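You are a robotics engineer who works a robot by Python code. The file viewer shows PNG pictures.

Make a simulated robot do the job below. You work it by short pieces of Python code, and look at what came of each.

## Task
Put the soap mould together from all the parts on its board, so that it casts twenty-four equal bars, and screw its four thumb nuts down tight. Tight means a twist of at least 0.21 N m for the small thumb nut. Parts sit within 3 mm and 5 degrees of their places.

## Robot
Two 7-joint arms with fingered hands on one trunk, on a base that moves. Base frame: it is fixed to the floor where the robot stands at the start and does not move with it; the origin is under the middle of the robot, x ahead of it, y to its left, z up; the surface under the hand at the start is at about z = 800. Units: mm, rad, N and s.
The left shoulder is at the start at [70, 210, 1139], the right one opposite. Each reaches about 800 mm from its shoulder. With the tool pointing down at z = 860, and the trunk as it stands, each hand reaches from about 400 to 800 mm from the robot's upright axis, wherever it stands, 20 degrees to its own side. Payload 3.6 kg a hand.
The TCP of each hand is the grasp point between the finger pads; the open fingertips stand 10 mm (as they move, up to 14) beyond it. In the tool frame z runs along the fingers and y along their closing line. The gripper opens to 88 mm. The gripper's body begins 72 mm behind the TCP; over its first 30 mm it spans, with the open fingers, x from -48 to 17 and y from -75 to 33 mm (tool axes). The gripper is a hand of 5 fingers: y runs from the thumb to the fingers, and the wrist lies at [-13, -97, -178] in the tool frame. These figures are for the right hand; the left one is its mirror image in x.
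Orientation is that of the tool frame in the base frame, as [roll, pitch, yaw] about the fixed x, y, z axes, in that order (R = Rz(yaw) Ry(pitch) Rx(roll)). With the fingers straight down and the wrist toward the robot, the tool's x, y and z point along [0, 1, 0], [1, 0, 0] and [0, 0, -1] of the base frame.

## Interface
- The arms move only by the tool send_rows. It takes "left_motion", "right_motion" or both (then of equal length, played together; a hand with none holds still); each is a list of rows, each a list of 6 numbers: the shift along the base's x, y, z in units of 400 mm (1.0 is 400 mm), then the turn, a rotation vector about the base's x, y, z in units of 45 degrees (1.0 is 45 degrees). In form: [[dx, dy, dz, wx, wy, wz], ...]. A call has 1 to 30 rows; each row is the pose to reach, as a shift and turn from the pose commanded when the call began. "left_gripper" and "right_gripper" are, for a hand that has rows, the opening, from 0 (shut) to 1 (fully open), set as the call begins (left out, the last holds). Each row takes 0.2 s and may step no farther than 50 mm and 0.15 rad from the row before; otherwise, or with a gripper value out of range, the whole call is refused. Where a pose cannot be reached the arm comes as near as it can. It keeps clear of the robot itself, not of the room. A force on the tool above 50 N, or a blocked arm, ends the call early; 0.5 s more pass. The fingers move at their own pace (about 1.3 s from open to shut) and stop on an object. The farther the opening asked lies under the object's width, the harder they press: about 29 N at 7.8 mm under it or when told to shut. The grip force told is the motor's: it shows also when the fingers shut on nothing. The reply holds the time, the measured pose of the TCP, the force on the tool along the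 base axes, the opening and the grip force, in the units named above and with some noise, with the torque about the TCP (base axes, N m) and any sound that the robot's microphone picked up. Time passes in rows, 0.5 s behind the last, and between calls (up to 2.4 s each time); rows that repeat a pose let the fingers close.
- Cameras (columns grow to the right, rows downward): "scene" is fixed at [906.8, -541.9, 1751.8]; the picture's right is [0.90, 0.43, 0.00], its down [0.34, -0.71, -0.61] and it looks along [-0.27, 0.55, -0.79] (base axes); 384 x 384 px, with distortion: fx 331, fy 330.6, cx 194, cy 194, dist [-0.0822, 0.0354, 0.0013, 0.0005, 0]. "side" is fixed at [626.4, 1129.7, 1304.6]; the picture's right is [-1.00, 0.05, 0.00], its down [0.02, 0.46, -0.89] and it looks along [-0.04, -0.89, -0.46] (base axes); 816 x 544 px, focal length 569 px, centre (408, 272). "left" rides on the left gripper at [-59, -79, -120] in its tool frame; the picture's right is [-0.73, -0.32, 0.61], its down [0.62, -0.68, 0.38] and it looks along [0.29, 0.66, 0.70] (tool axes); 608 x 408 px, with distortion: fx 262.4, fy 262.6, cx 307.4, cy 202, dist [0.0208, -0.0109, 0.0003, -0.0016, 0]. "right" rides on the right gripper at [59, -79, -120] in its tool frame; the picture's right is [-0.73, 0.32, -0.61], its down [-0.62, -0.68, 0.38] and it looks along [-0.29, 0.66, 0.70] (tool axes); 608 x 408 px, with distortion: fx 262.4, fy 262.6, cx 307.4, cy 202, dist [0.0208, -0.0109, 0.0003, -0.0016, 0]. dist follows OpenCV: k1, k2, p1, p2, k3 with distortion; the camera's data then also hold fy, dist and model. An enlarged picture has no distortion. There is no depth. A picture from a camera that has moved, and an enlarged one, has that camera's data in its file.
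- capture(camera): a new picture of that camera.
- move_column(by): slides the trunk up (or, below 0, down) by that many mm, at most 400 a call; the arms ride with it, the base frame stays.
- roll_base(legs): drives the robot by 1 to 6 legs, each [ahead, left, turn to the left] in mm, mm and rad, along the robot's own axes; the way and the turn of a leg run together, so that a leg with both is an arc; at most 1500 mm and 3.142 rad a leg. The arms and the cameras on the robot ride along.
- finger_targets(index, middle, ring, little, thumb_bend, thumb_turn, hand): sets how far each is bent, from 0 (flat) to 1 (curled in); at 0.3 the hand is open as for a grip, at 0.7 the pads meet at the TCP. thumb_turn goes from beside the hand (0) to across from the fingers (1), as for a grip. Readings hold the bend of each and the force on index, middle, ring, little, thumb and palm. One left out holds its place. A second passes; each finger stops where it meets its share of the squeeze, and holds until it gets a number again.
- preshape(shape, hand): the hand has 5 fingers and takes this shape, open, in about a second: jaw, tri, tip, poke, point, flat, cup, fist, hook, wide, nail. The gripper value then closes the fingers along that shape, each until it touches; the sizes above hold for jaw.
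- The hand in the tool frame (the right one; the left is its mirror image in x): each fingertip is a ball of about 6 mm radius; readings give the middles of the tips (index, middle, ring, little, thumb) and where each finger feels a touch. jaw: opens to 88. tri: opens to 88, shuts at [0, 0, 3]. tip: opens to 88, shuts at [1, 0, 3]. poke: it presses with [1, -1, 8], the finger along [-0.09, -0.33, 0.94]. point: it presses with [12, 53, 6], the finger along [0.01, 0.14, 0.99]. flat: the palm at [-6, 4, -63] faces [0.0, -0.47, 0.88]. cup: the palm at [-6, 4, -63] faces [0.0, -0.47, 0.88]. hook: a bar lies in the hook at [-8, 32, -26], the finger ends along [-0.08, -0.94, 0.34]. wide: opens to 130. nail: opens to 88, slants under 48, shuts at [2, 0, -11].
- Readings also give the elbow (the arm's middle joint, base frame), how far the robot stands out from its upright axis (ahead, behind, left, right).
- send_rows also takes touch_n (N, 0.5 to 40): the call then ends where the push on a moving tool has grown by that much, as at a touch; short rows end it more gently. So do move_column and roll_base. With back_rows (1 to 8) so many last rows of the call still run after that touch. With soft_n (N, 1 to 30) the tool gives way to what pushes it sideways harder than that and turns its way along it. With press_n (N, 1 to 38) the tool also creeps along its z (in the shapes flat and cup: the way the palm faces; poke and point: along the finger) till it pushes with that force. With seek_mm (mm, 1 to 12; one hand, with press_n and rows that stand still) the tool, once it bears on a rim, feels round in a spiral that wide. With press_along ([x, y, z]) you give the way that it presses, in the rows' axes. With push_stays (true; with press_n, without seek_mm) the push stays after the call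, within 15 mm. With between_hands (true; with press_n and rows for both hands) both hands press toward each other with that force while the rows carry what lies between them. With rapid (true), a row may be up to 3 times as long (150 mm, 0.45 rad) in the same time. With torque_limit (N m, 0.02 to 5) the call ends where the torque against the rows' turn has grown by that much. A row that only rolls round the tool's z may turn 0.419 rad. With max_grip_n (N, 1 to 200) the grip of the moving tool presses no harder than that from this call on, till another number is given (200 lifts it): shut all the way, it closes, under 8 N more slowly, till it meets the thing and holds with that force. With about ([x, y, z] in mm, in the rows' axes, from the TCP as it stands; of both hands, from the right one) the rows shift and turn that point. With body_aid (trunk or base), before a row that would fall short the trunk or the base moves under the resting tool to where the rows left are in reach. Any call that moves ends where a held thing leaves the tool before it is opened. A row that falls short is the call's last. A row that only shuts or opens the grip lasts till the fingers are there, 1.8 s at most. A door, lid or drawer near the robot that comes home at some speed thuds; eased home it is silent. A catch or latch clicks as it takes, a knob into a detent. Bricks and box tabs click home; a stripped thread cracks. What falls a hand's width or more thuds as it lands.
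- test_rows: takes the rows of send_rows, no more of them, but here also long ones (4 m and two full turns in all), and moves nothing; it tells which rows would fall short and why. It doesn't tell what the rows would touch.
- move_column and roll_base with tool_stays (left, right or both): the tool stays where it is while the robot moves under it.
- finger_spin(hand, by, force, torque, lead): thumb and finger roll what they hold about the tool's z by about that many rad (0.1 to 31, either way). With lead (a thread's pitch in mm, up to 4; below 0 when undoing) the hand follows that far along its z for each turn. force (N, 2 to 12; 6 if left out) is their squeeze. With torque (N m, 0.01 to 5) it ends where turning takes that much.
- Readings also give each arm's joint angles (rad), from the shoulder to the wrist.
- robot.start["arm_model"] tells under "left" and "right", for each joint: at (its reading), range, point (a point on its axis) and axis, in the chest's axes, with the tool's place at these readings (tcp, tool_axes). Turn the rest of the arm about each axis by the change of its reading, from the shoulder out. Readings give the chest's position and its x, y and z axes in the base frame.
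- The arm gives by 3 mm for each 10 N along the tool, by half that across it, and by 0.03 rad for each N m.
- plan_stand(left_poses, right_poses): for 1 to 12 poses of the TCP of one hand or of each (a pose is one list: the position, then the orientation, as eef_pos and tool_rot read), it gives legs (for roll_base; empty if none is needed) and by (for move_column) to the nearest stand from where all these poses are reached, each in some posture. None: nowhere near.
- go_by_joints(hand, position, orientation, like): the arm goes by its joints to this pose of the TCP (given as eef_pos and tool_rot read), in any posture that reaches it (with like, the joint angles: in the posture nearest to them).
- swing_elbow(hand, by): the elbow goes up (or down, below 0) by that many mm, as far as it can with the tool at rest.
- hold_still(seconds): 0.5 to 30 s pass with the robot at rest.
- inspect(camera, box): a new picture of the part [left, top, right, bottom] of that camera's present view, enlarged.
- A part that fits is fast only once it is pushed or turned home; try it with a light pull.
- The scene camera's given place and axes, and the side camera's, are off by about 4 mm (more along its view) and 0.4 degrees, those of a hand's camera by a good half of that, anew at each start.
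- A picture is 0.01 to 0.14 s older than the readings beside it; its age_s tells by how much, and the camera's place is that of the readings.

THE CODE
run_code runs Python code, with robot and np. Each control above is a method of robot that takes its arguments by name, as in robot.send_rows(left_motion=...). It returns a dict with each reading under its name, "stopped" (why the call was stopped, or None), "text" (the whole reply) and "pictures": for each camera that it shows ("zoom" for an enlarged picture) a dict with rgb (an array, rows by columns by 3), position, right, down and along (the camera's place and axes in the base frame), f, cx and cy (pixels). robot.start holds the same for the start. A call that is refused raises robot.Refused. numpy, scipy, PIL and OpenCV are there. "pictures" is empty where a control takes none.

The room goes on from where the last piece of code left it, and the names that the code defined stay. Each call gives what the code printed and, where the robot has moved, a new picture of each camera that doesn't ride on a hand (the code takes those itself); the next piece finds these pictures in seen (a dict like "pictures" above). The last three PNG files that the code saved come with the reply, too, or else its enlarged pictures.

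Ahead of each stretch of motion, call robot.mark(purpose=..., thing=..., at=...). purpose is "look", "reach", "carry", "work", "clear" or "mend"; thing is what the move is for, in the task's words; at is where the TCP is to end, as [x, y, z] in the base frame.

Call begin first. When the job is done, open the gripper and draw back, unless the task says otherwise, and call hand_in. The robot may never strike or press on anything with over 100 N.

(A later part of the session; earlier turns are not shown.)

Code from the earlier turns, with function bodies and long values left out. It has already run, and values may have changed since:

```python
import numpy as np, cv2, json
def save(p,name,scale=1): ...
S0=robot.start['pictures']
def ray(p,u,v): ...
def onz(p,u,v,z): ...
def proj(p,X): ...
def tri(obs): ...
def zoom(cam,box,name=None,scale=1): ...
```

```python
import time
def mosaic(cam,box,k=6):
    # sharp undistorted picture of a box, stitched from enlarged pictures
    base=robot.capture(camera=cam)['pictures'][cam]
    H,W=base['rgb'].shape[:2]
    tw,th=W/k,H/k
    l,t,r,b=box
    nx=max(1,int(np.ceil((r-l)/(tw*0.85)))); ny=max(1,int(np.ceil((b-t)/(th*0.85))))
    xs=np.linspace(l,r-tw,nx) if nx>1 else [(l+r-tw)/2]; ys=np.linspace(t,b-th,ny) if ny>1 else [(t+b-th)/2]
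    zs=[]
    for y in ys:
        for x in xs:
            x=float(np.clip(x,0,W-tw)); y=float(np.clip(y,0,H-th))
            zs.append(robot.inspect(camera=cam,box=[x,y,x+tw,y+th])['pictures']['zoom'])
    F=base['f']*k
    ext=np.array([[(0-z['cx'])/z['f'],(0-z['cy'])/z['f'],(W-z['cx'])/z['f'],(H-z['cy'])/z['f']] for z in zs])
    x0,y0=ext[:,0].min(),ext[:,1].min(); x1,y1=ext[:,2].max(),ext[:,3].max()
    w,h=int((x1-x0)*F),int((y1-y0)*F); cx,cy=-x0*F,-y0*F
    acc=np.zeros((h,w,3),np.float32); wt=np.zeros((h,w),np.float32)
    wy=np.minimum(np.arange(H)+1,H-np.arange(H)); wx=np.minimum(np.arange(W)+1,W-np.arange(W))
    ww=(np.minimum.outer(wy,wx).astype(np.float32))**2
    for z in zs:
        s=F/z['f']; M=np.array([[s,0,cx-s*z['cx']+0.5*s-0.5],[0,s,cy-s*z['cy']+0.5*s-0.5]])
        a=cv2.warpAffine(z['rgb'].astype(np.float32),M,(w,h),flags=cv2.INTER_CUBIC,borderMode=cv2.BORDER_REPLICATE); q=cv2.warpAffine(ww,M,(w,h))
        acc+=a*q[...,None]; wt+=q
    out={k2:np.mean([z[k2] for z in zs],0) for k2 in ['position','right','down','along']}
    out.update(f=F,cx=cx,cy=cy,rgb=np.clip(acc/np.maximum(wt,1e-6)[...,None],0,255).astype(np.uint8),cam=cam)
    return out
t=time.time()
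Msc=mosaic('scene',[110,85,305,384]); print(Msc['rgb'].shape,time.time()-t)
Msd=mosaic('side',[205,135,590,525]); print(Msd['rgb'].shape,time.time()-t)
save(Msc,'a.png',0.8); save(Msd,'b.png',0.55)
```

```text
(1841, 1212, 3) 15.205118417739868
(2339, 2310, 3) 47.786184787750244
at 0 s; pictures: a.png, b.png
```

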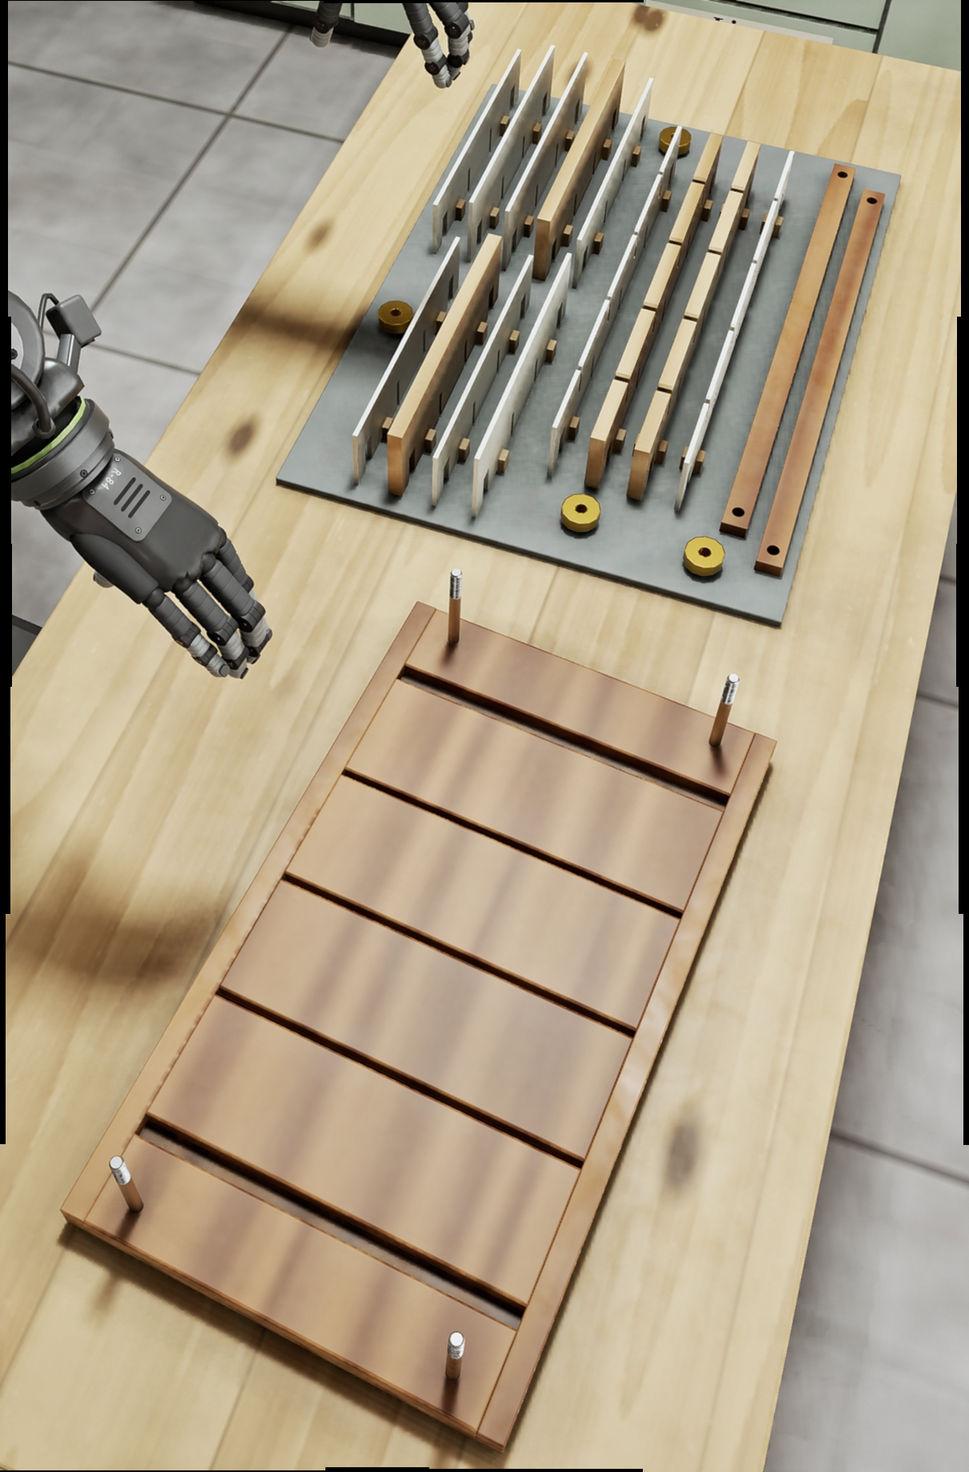

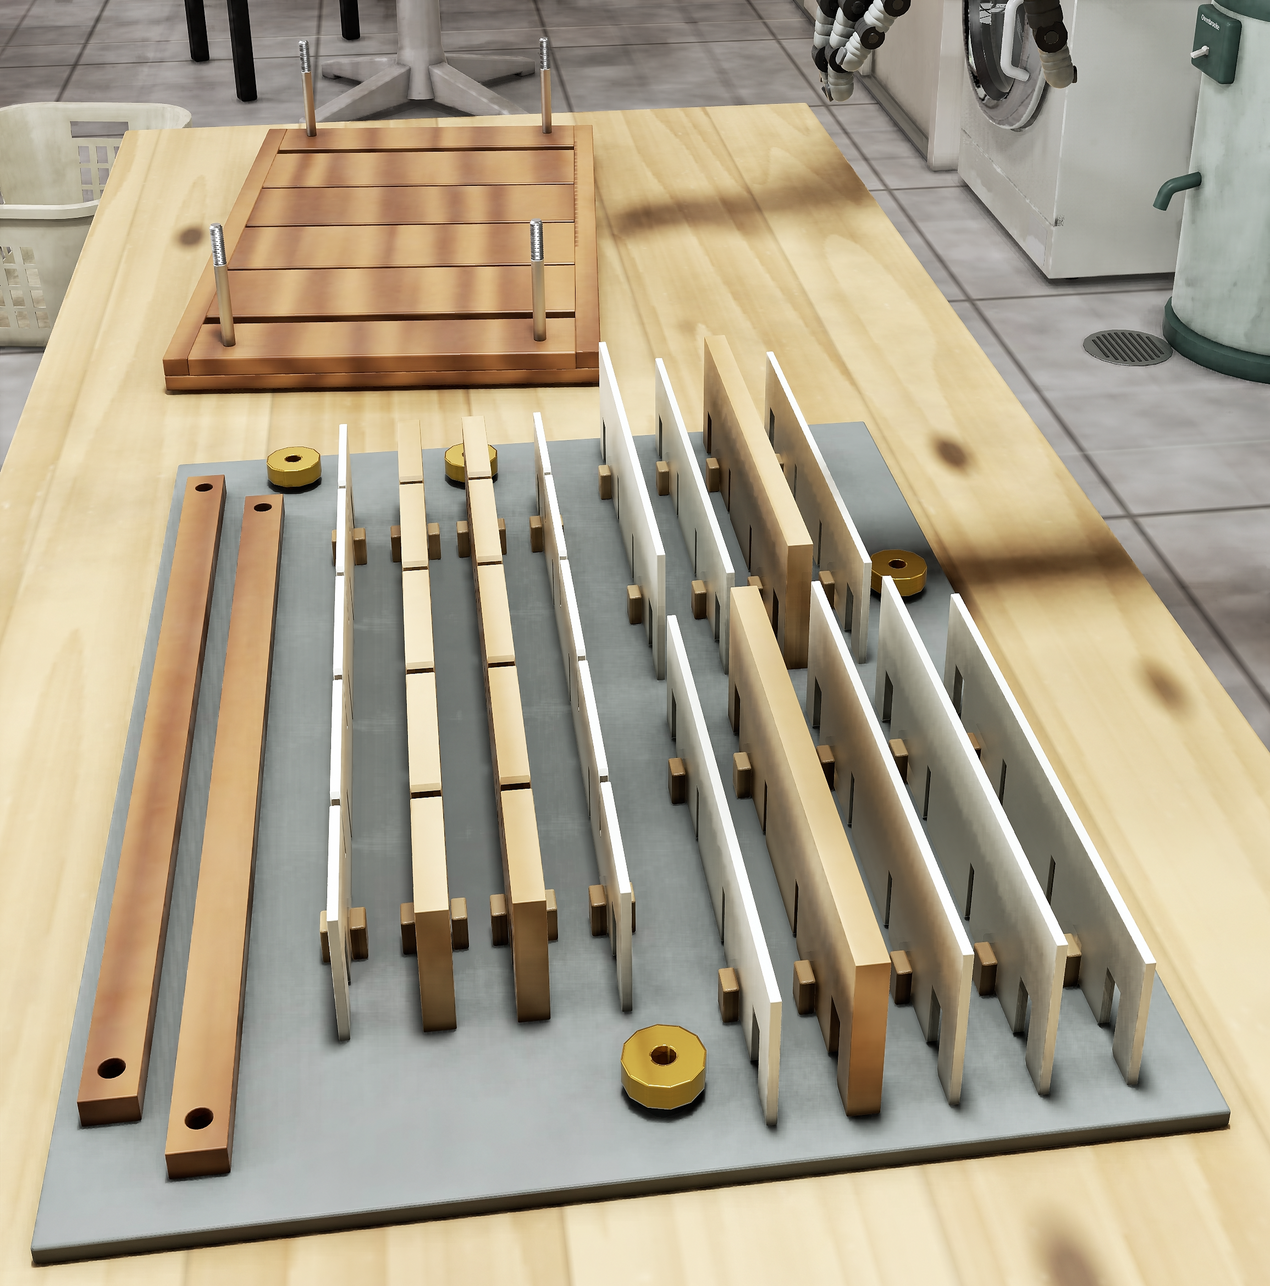

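```python
PS={'A':((418,602),None),'B':((776,741),(163,360)),'C':((60,1212),(592,124)),'D':((503,1444),(269,129)),
'S1t':((456,573),(536,222)),'S2t':((733,679),(216,227)),'S3t':((117,1163),(544,39)),'S4t':((457,1338),(304,42)),
'S1b':((453,641),(540,338)),'S2b':((715,742),(228,343)),'S3b':((135,1206),(547,131)),'S4b':((453,1374),(311,134)),
'bd--':((276,480),(864,422)),'bd+-':((780,622),(178,465)),'bd++':((901,175),(31,1250)),'bd-+':((492,85),(1230,1110)),
'N1':((395,313),(897,564)),'N3':((704,552),(293,459)),'N4':((674,137),(663,1055)),
'b1-':((738,512),(262,507)),'b1+':((842,175),(198,1118)),'b2-':((773,550),(204,487)),'b2+':((872,200),(111,1068)),
'f1-':((355,436),(771,352)),'f1+':((457,238),(867,563)),'f2-':((395,436),(715,336)),'f2+':((496,237),(800,545)),'f3-':((436,459),(659,359)),'f3+':((531,256),(730,573)),'f4-':((477,459),(603,343)),'f4+':((570,254),(661,555)),
'n1-':((436,207),(955,594)),'n1+':((519,50),(1151,963)),'n2-':((471,204),(888,577)),'n2+':((552,46),(1062,945)),'n3-':((508,212),(816,582)),'n3+':((585,54),(968,954)),'n4-':((543,221),(745,587)),'n4+':((618,61),(873,963)),'n5-':((579,240),(671,616)),'n5+':((651,79),(776,1002)),
'L1-':((554,430),(537,413)),'L1+':((680,127),(626,893)),'L2-':((597,440),(473,417)),'L2+':((716,136),(529,902)),'L3-':((641,452),(410,421)),'L3+':((753,143),(432,911)),'L4-':((684,462),(343,425)),'L4+':((792,152),(333,921))}
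P0={}
for k,(a,b) in PS.items():
    if b is None: continue
    X,e=tri([(Msc,a[0]/.8,a[1]/.8),(Msd,b[0]/.55,b[1]/.55)]); P0[k]=X; print(k,X,e)
for k in ['f1','f2','f3','f4','n1','n2','n3','n4','n5','L1','L2','L3','L4','b1','b2']:
    d=P0[k+'+']-P0[k+'-']; print(k,round(np.linalg.norm(d),1),round(np.degrees(np.arctan2(d[1],d[0])),2),(P0[k+'+']+P0[k+'-'])/2)
```

```text
B [888.6  51.8 823.8] [1.6, 1.6]
C [ 620.9 -410.4  827.2] [2.1, 2.1]
D [ 889.3 -407.   828.6] [0.2, 0.2]
S1t [657.3  31.7 902.8] [0.6, 0.6]
S2t [851.3  32.2 903.3] [0.9, 0.9]
S3t [ 658.5 -388.7  906. ] [1.8, 1.8]
S4t [ 851.7 -387.2  906.9] [1.0, 1.0]
S1b [657.3  30.2 824.2] [0.6, 0.6]
S2b [851.8  31.9 825.8] [1.3, 1.3]
S3b [ 657.9 -389.9  828.4] [1.3, 1.3]
S4b [ 852.5 -389.2  829.3] [0.5, 0.5]
bd-- [463.  119.9 803.4] [2.1, 2.1]
bd+- [860.9 159.7 805.7] [2.3, 2.3]
bd++ [808.6 696.2 796.9] [4.4, 4.4]
bd-+ [407.5 655.9 795.4] [1.6, 1.6]
N1 [472.7 311.4 817.7] [1.1, 1.1]
N3 [791.5 184.1 820.6] [1.7, 1.7]
N4 [603.7 635.9 812.2] [1.6, 1.6]
b1- [801.7 233.6 817.3] [1.9, 1.9]
b1+ [761.2 655.2 810. ] [3.8, 3.8]
b2- [836.6 210.2 817.8] [1.9, 1.9]
b2+ [795.4 632.2 811.3] [3.8, 3.8]
f1- [522.6 142.4 861.1] [1.8, 1.8]
f1+ [498.9 376.6 857.6] [0.7, 0.7]
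f2- [554.9 145.6 873.4] [1.3, 1.3]
f2+ [531.8 379.5 869.6] [1.5, 1.5]
f3- [587.1 148.2 861. ] [1.3, 1.3]
f3+ [563.4 382.9 857.8] [0.5, 0.5]
f4- [618.7 151.5 873.2] [0.9, 0.9]
f4+ [595.6 386.  870.2] [0.6, 0.6]
n1- [464.2 405.8 856.6] [2.4, 2.4]
n1+ [438.7 643.2 853. ] [1.4, 1.4]
n2- [495.5 408.9 868.7] [1.8, 1.8]
n2+ [470.8 645.8 865.1] [0.7, 0.7]
n3- [528.2 412.3 869.3] [1.5, 1.5]
n3+ [503.1 648.1 864.7] [0.5, 0.5]
n4- [559.6 414.5 869.2] [0.8, 0.8]
n4+ [535.2 650.9 864.9] [0.2, 0.2]
n5- [592.  418.2 857.6] [0.0, 0.0]
n5+ [567.7 654.8 852.8] [0.4, 0.4]
L1- [655.1 212.9 859.9] [0.3, 0.3]
L1+ [616.3 598.9 854.2] [0.7, 0.7]
L2- [688.6 217.2 860.5] [0.4, 0.4]
L2+ [650.2 601.4 853.8] [1.6, 1.6]
L3- [722.2 220.4 860.5] [0.3, 0.3]
L3+ [683.8 605.5 854.7] [2.4, 2.4]
L4- [755.8 224.7 861.2] [1.9, 1.9]
L4+ [718.5 609.  854.5] [2.4, 2.4]
f1 235.4 95.79 [510.7 259.5 859.3]
f2 235.1 95.64 [543.3 262.6 871.5]
f3 235.9 95.78 [575.2 265.5 859.4]
f4 235.6 95.63 [607.1 268.8 871.7]
n1 238.8 96.12 [451.5 524.5 854.8]
n2 238.2 95.95 [483.2 527.4 866.9]
n3 237.1 96.06 [515.6 530.2 867. ]
n4 237.7 95.88 [547.4 532.7 867. ]
n5 237.9 95.87 [579.8 536.5 855.2]
L1 387.9 95.73 [635.7 405.9 857. ]
L2 386.2 95.7 [669.4 409.3 857.2]
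L3 387.1 95.69 [703.  413.  857.6]
L4 386.2 95.55 [737.2 416.8 857.8]
b1 423.6 95.48 [781.5 444.4 813.7]
b2 424.0 95.57 [816.  421.2 814.6]
at 0 s; pictures: none, as the robot has not moved
```

```python
Ml=mosaic('left',[210,0,608,408],k=4); Mr=mosaic('right',[0,0,430,360],k=4)
print(Ml['rgb'].shape,Mr['rgb'].shape)
save(Ml,'a.png',0.8); save(Mr,'b.png',0.8)
print(onz(Msc,415/.8,40/.8,800),onz(Msc,10/.8,740/.8,800))
z=zoom('side',[480,0,816,544],'c.png',1.5)
```

```text
(1639, 1598, 3) (1433, 1712, 3)
[312.7 682.4 800. ] [ 411.2 -161.7  800. ]
at 0 s; pictures: a.png, b.png, c.png
```

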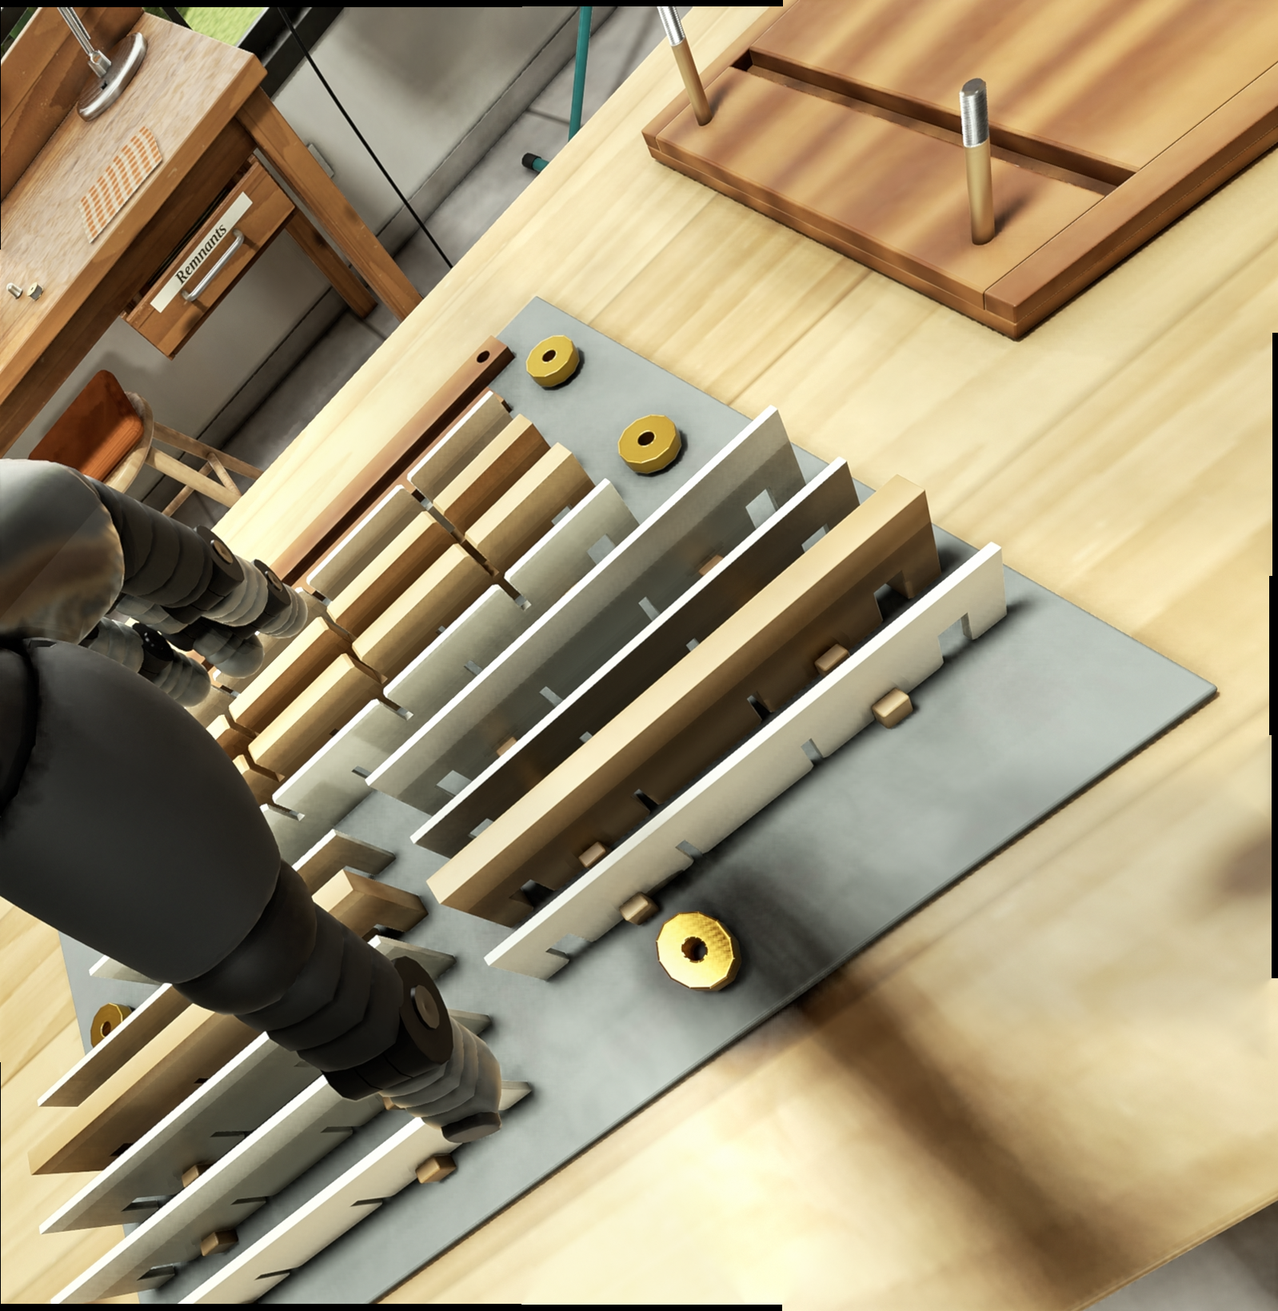

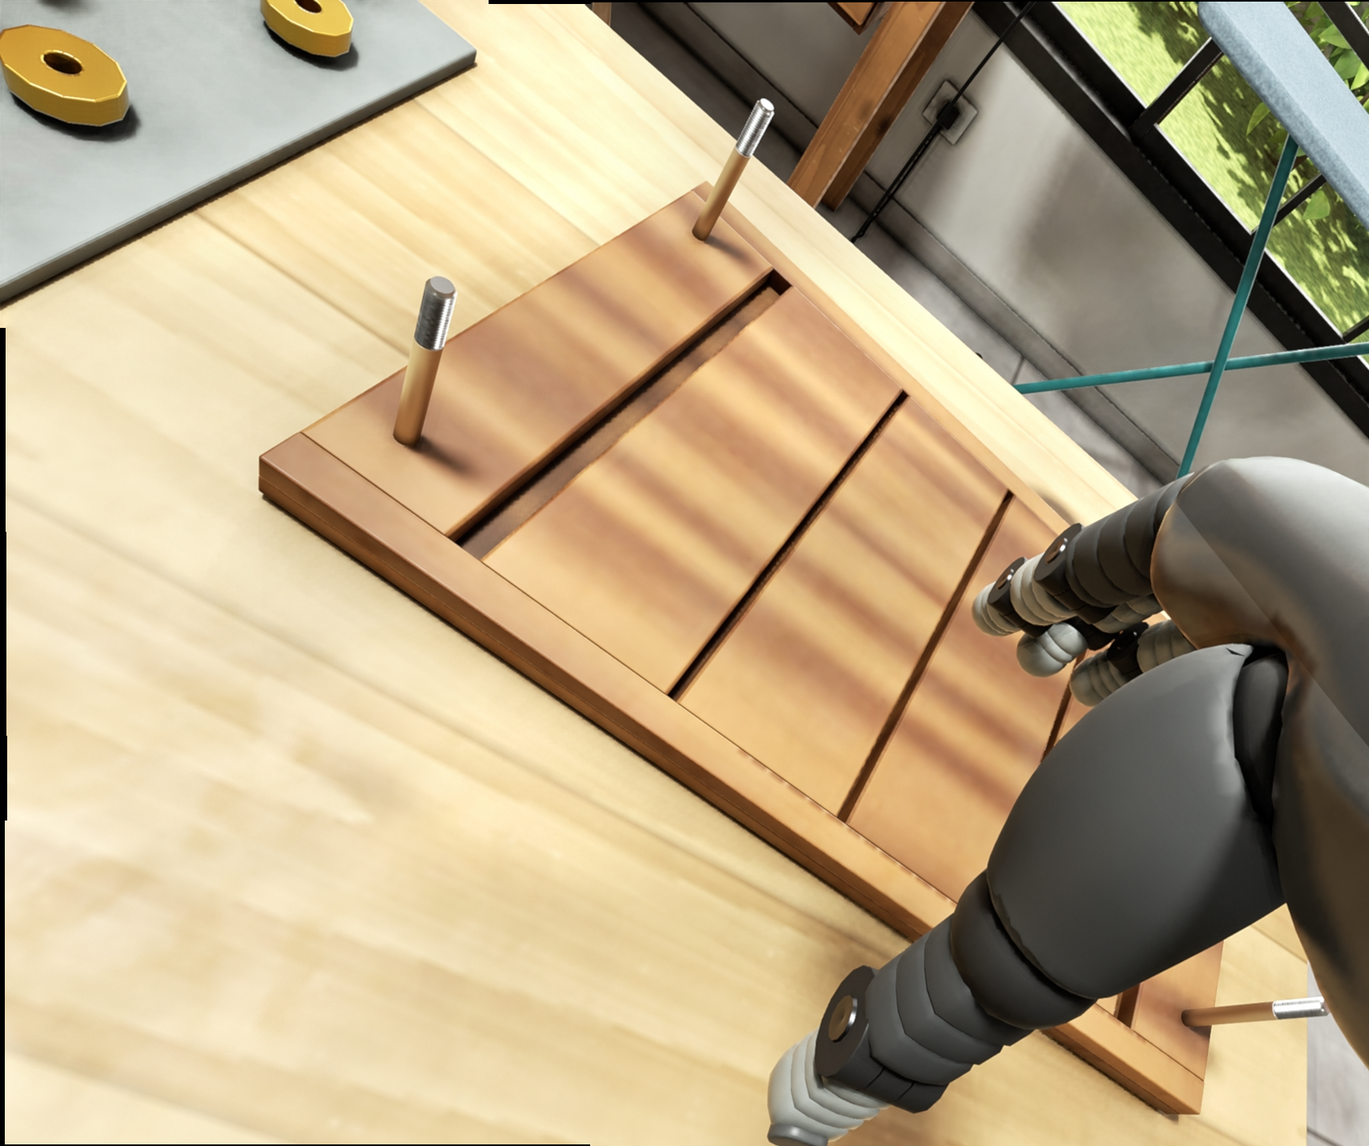

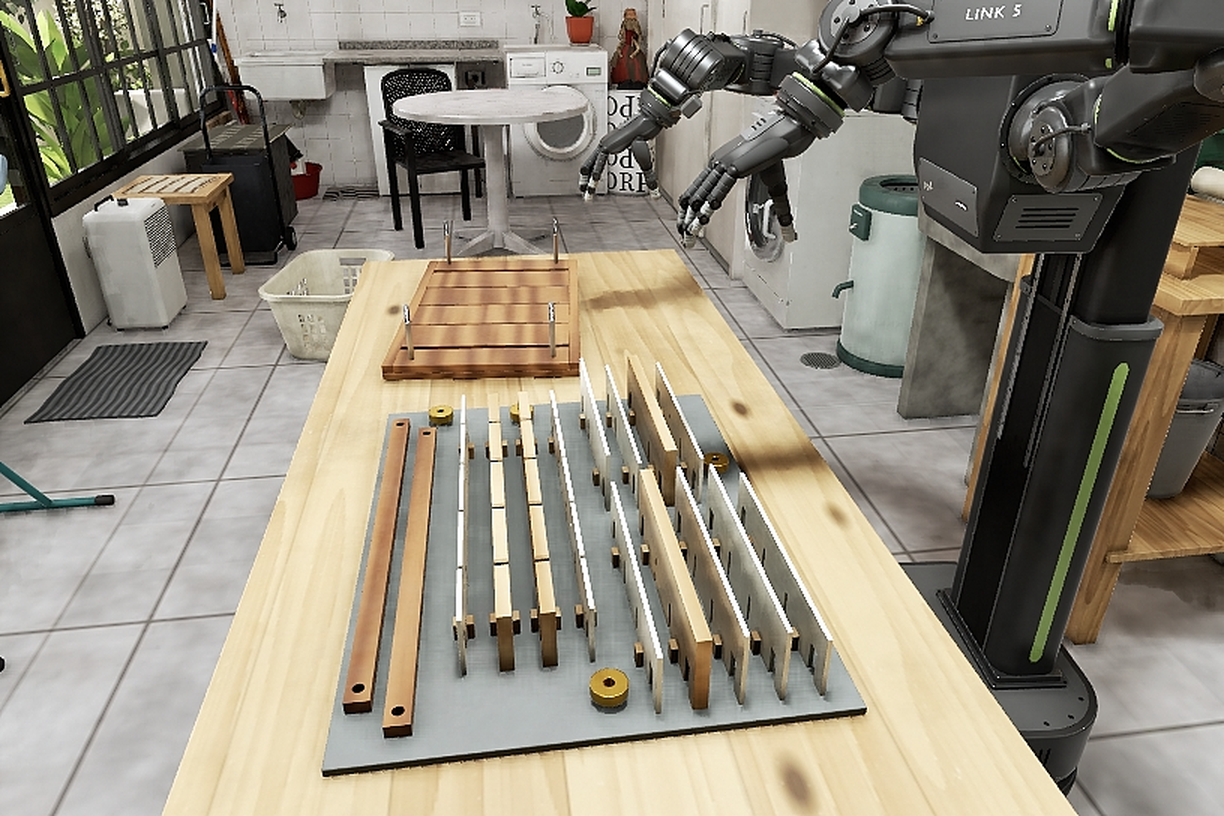

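```python
from scipy.optimize import least_squares
from scipy.spatial.transform import Rotation as Rot
from scipy import ndimage as ndi
def corr(p,c):
    # c: translation (mm) and rotation (deg) in the camera's own axes
    B=np.stack([p['right'],p['down'],p['along']],1).astype(float)
    U,_,Vt=np.linalg.svd(B); B=U@Vt
    B2=B@Rot.from_rotvec(np.radians(c[3:])).as_matrix()
    q=dict(p); q.update(position=np.array(p['position'])+B@c[:3],right=B2[:,0],down=B2[:,1],along=B2[:,2]); return q
OB=[]
for k,(a,b) in PS.items():
    OB.append((k,'scene',a[0]/.8,a[1]/.8))
    if b: OB.append((k,'side',b[0]/.55,b[1]/.55))
OB.append(('N2','scene',581/.8,509/.8))
for k,a in {'A':(1018,307),'B':(642,131),'S1t':(974,85),'S1b':(983,236),'S2b':(703,119),'bd--':(1218,690),'bd+-':(537,296),'N1':(694,949),'N2':(646,438),'N3':(548,356),'N4':(107,1027),'b2-':(483,356),'f1-':(996,545),'f1+':(488,963),'f2-':(910,482),'f2+':(432,893),'f3-':(844,459),'f3+':(413,841),'f4-':(774,408),'f4+':(369,782),'n5+':(39,1103),'n4+':(31,1165),'n3+':(41,1230)}.items(): OB.append((k,'left',a[0]/.8,a[1]/.8))
for k,a in {'A':(259,458),'B':(705,181),'S1t':(440,285),'S2t':(766,103),'S1b':(406,437),'S2b':(701,235),'S3b':(1189,1018),'S3t':(1321,1006),'bd+-':(476,51),'N2':(63,63),'N3':(308,5)}.items(): OB.append((k,'right',a[0]/.8,a[1]/.8))
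M0={'scene':Msc,'side':Msd,'left':Ml,'right':Mr}; cams=list(M0)
P0['A']=np.array([620,52,825.]);P0['N2']=np.array([690,180,820.])
keys=list(P0)
groups=[['A','B','C','D','S1b','S2b','S3b','S4b'],['S1t','S2t','S3t','S4t'],['bd--','bd+-','bd++','bd-+'],['N1','N2','N3','N4'],[k+s for k in ['f1','f3','n1','n5','L1','L2','L3','L4'] for s in '+-'],[k+s for k in ['f2','f4','n2','n3','n4'] for s in '+-'],['b1-','b1+','b2-','b2+']]
sig={'scene':[4,4,6,.4,.4,.4],'side':[4,4,6,.4,.4,.4],'left':[2.3,2.3,2.3,.25,.25,.25],'right':[2.3,2.3,2.3,.25,.25,.25]}
def res(x):
    C={c:x[6*i:6*i+6] for i,c in enumerate(cams)}; X=dict(zip(keys,x[24:].reshape(-1,3)))
    Q={c:corr(M0[c],C[c]) for c in cams}; r=[]
    for k,c,u,v in OB: r+=list((proj(Q[c],X[k])[0]-[u,v])/1.5)
    for c in cams: r+=list(C[c]/sig[c])
    for g in groups:
        zz=np.array([X[k][2] for k in g]); r+=list((zz-zz.mean())/0.15)
    return np.array(r)
s=least_squares(res,np.r_[np.zeros(24),np.concatenate([P0[k] for k in keys])],loss='soft_l1')
CAL={c:s.x[6*i:6*i+6] for i,c in enumerate(cams)}; P1=dict(zip(keys,s.x[24:].reshape(-1,3)))
np.set_printoptions(precision=2,suppress=True)
print(CAL); r=res(s.x)[:2*len(OB)].reshape(-1,2)*1.5
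print(np.sqrt((r**2).mean()),[(OB[i][:2],r[i].round(1)) for i in range(len(OB)) if np.abs(r[i]).max()>3])
for k in keys[:24]+['A','N2']: print(k,P1[k])
for k in ['f1','f2','f3','f4','n1','n2','n3','n4','n5','L1','L2','L3','L4','b1','b2']:
    d=P1[k+'+']-P1[k+'-']; print(k,round(np.linalg.norm(d),1),round(np.degrees(np.arctan2(d[1],d[0])),2),(P1[k+'+']+P1[k+'-'])/2)
```

```text
{'scene': array([-0.31, -1.79, -0.89,  0.52,  0.31,  0.01]), 'side': array([ 0.99,  0.33,  1.76, -0.2 , -0.09, -0.12]), 'left': array([-0.21,  0.76, -0.04, -0.08, -0.27, -0.02]), 'right': array([ 0.83, -0.22,  1.04, -0.22,  0.03,  0.19])}
0.872724262858144 [(('S2t', 'right'), array([-1.9,  3.8])), (('S3t', 'right'), array([ 4.4, -0.7]))]
B [887.77  65.95 825.29]
C [ 621.22 -398.65  825.36]
D [ 889.27 -395.98  825.36]
S1t [657.34  45.75 903.5 ]
S2t [850.97  46.52 903.48]
S3t [ 658.33 -377.22  903.4 ]
S4t [ 851.78 -376.47  903.43]
S1b [657.44  45.26 825.39]
S2b [851.79  45.66 825.43]
S3b [ 658.39 -378.43  825.43]
S4b [ 852.5  -377.96  825.4 ]
bd-- [464.17 135.64 807.65]
bd+- [860.33 174.21 807.69]
bd++ [807.58 708.78 807.68]
bd-+ [411.72 668.87 807.68]
N1 [475.   326.68 823.41]
N3 [791.3  199.1  823.37]
N4 [605.59 650.45 823.37]
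b1- [801.29 248.74 820.73]
b1+ [760.84 669.19 820.72]
b2- [835.96 224.98 820.74]
b2+ [794.54 645.63 820.74]
f1- [523.83 157.14 863.81]
f1+ [500.67 392.29 863.75]
A [619.25  64.46 825.33]
N2 [693.6  197.73 823.39]
f1 236.3 95.62 [512.25 274.72 863.78]
f2 236.8 95.56 [544.28 278.14 875.85]
f3 236.7 95.57 [575.89 280.83 863.76]
f4 235.7 95.57 [607.48 283.98 875.81]
n1 236.9 95.67 [454.19 538.85 863.77]
n2 236.2 95.5 [485.77 542.39 875.81]
n3 236.0 95.61 [517.72 545.32 875.82]
n4 236.2 95.56 [549.14 548.1  875.81]
n5 236.5 95.67 [581.23 551.52 863.78]
L1 386.7 95.64 [636.01 421.54 863.75]
L2 386.0 95.62 [669.74 424.98 863.76]
L3 386.0 95.57 [703.   428.27 863.77]
L4 385.8 95.66 [737.02 431.96 863.78]
b1 422.4 95.5 [781.07 458.96 820.73]
b2 422.7 95.62 [815.25 435.3  820.74]
at 0 s; pictures: none, as the robot has not moved
```

```python
def rect(p,O,U,V,ur,vr,s,grid=10,lab=True):
    us=np.arange(ur[0],ur[1],1/s)+0.5/s; vs=np.arange(vr[1],vr[0],-1/s)-0.5/s
    uu,vv=np.meshgrid(us,vs)
    X=np.array(O,float)+uu[...,None]*np.array(U,float)+vv[...,None]*np.array(V,float)
    q=proj(p,X.reshape(-1,3)).reshape(uu.shape+(2,)).astype(np.float32)-0.5
    im=cv2.remap(p['rgb'],q[...,0],q[...,1],cv2.INTER_CUBIC).copy()
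    if grid:
        for u in np.arange(np.ceil(ur[0]/grid)*grid,ur[1],grid):
            x=int((u-ur[0])*s); cv2.line(im,(x,0),(x,8),(255,0,0),1); cv2.line(im,(x,im.shape[0]-8),(x,im.shape[0]),(255,0,0),1)
            if lab: cv2.putText(im,'%g'%u,(x+2,18),0,0.35,(255,0,0),1)
        for v in np.arange(np.ceil(vr[0]/grid)*grid,vr[1],grid):
            y=int((vr[1]-v)*s); cv2.line(im,(0,y),(8,y),(255,0,0),1)
            if lab: cv2.putText(im,'%g'%v,(10,y+4),0,0.35,(255,0,0),1)
    return im
def stack(ims,axis=0):
    if axis==0:
        w=max(i.shape[1] for i in ims); return np.concatenate([np.pad(i,((0,4),(0,w-i.shape[1]),(0,0))) for i in ims],0)
    h=max(i.shape[0] for i in ims); return np.concatenate([np.pad(i,((0,h-i.shape[0]),(0,4),(0,0))) for i in ims],1)
Q={c:corr(M0[c],CAL[c]) for c in cams}
a=np.radians(5.6); ex=np.array([np.cos(a),np.sin(a),0]); ey=np.array([-np.sin(a),np.cos(a),0]); ez=np.array([0,0,1.])
ctr={k:(P1[k+'+']+P1[k+'-'])/2 for k in ['f1','f2','f3','f4','n1','n2','n3','n4','n5','L1','L2','L3','L4','b1','b2']}
ims=[rect(Q['left'],ctr['f1']-2*ex,ey,ez,(-125,125),(-62,5),5),rect(Q['left'],ctr['f4']-2*ex,ey,ez,(-125,125),(-72,5),5),rect(Q['scene'],ctr['f4']+2*ex,ey,ez,(-125,125),(-72,5),5)]
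save(stack(ims),'a.png')
ims=[rect(Q['left'],ctr['L1']-2*ex,ey,ez,(-200,50),(-62,5),5),rect(Q['scene'],ctr['L4']+2*ex,ey,ez,(-200,200),(-62,5),3.2),rect(Q['scene'],ctr['L1']+2*ex,ey,ez,(-200,200),(-62,5),3.2),rect(Q['scene'],ctr['L2'],ey,-ex,(-200,200),(-12,12),3.2),rect(Q['side'],ctr['L2'],ey,-ex,(-200,200),(-12,12),3.2)]
save(stack(ims),'b.png')
Bc=np.mean([P1[k] for k in ['S1b','S2b','S3b','S4b']],0)
save(stack([rect(Q['scene'],Bc,[0,1,0],[-1,0,0],(-240,240),(-140,140),2.7,20),rect(Q['right'],Bc,[0,1,0],[-1,0,0],(-240,240),(-140,140),2.7,20)]),'c.png')
```

```text
at 0 s; pictures: a.png, b.png, c.png
```

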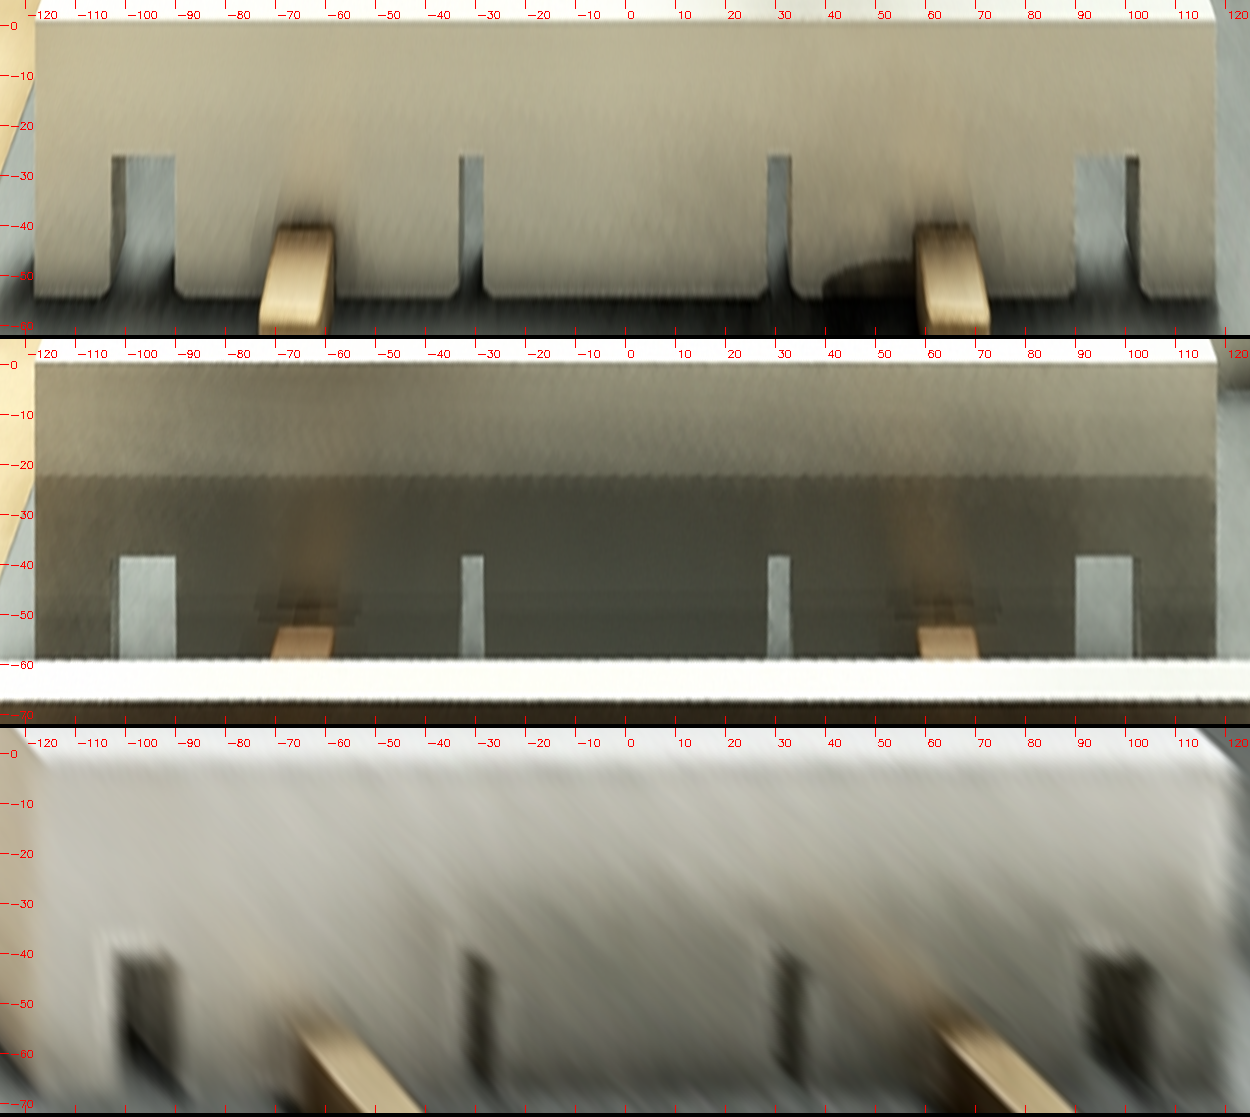

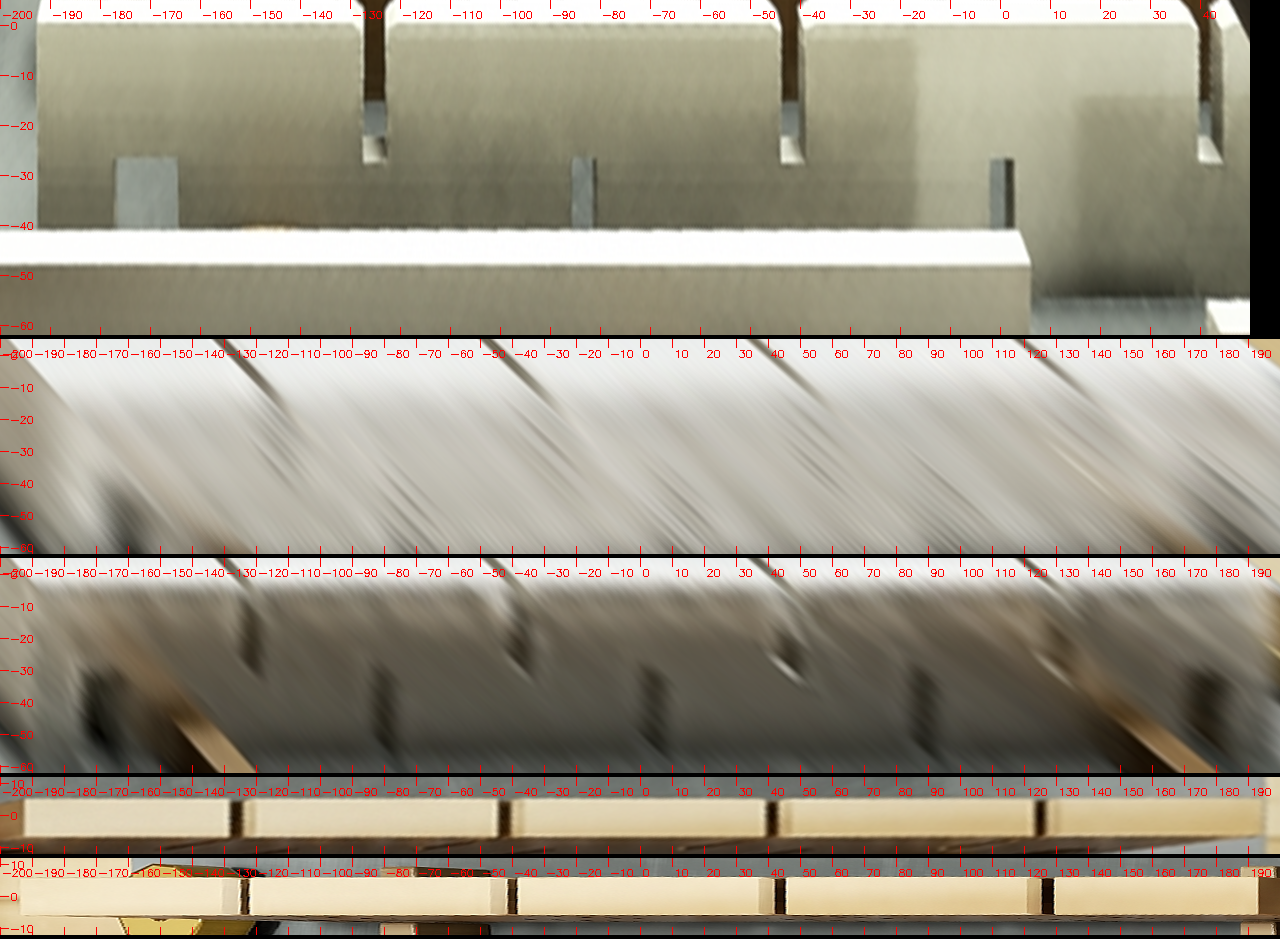

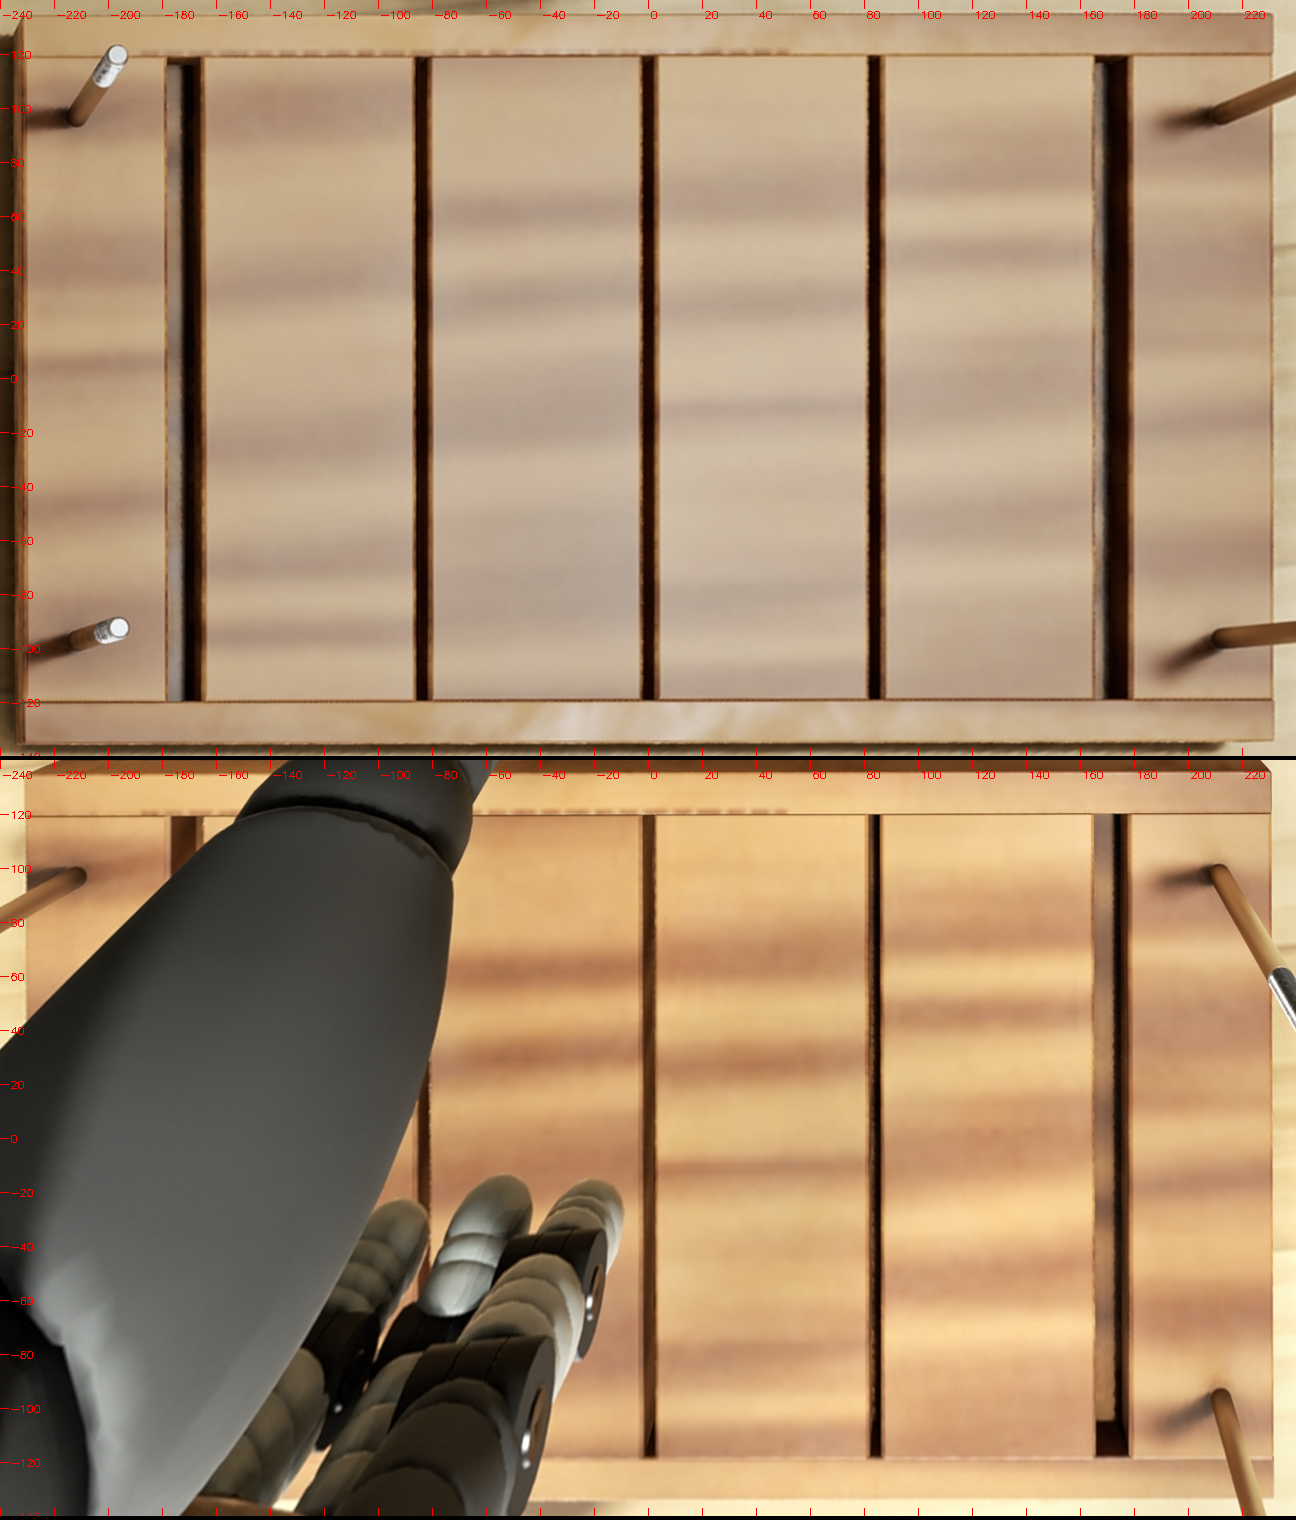

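```python
za=zoom('scene',[0,180,204,384],'a.png',2.5)
zb=zoom('side',[375,435,435,485]); zc=zoom('side',[255,195,315,245])
save(stack([zb['rgb'],zc['rgb']]),'b.png')
zd=zoom('side',[420,80,560,170],'c.png',1.5)
print(onz(Q['scene'],415/.8,40/.8,801),onz(corr(S0['scene'],CAL['scene']),35,348,801),onz(corr(S0['scene'],CAL['scene']),320,101,801),onz(corr(S0['scene'],CAL['scene']),200,78,801))
```

```text
[307.93 711.7  801.  ] [ 424.72 -534.52  801.  ] [886.72 921.94 801.  ] [284.54 840.42 801.  ]
at 0 s; pictures: a.png, b.png, c.png
```

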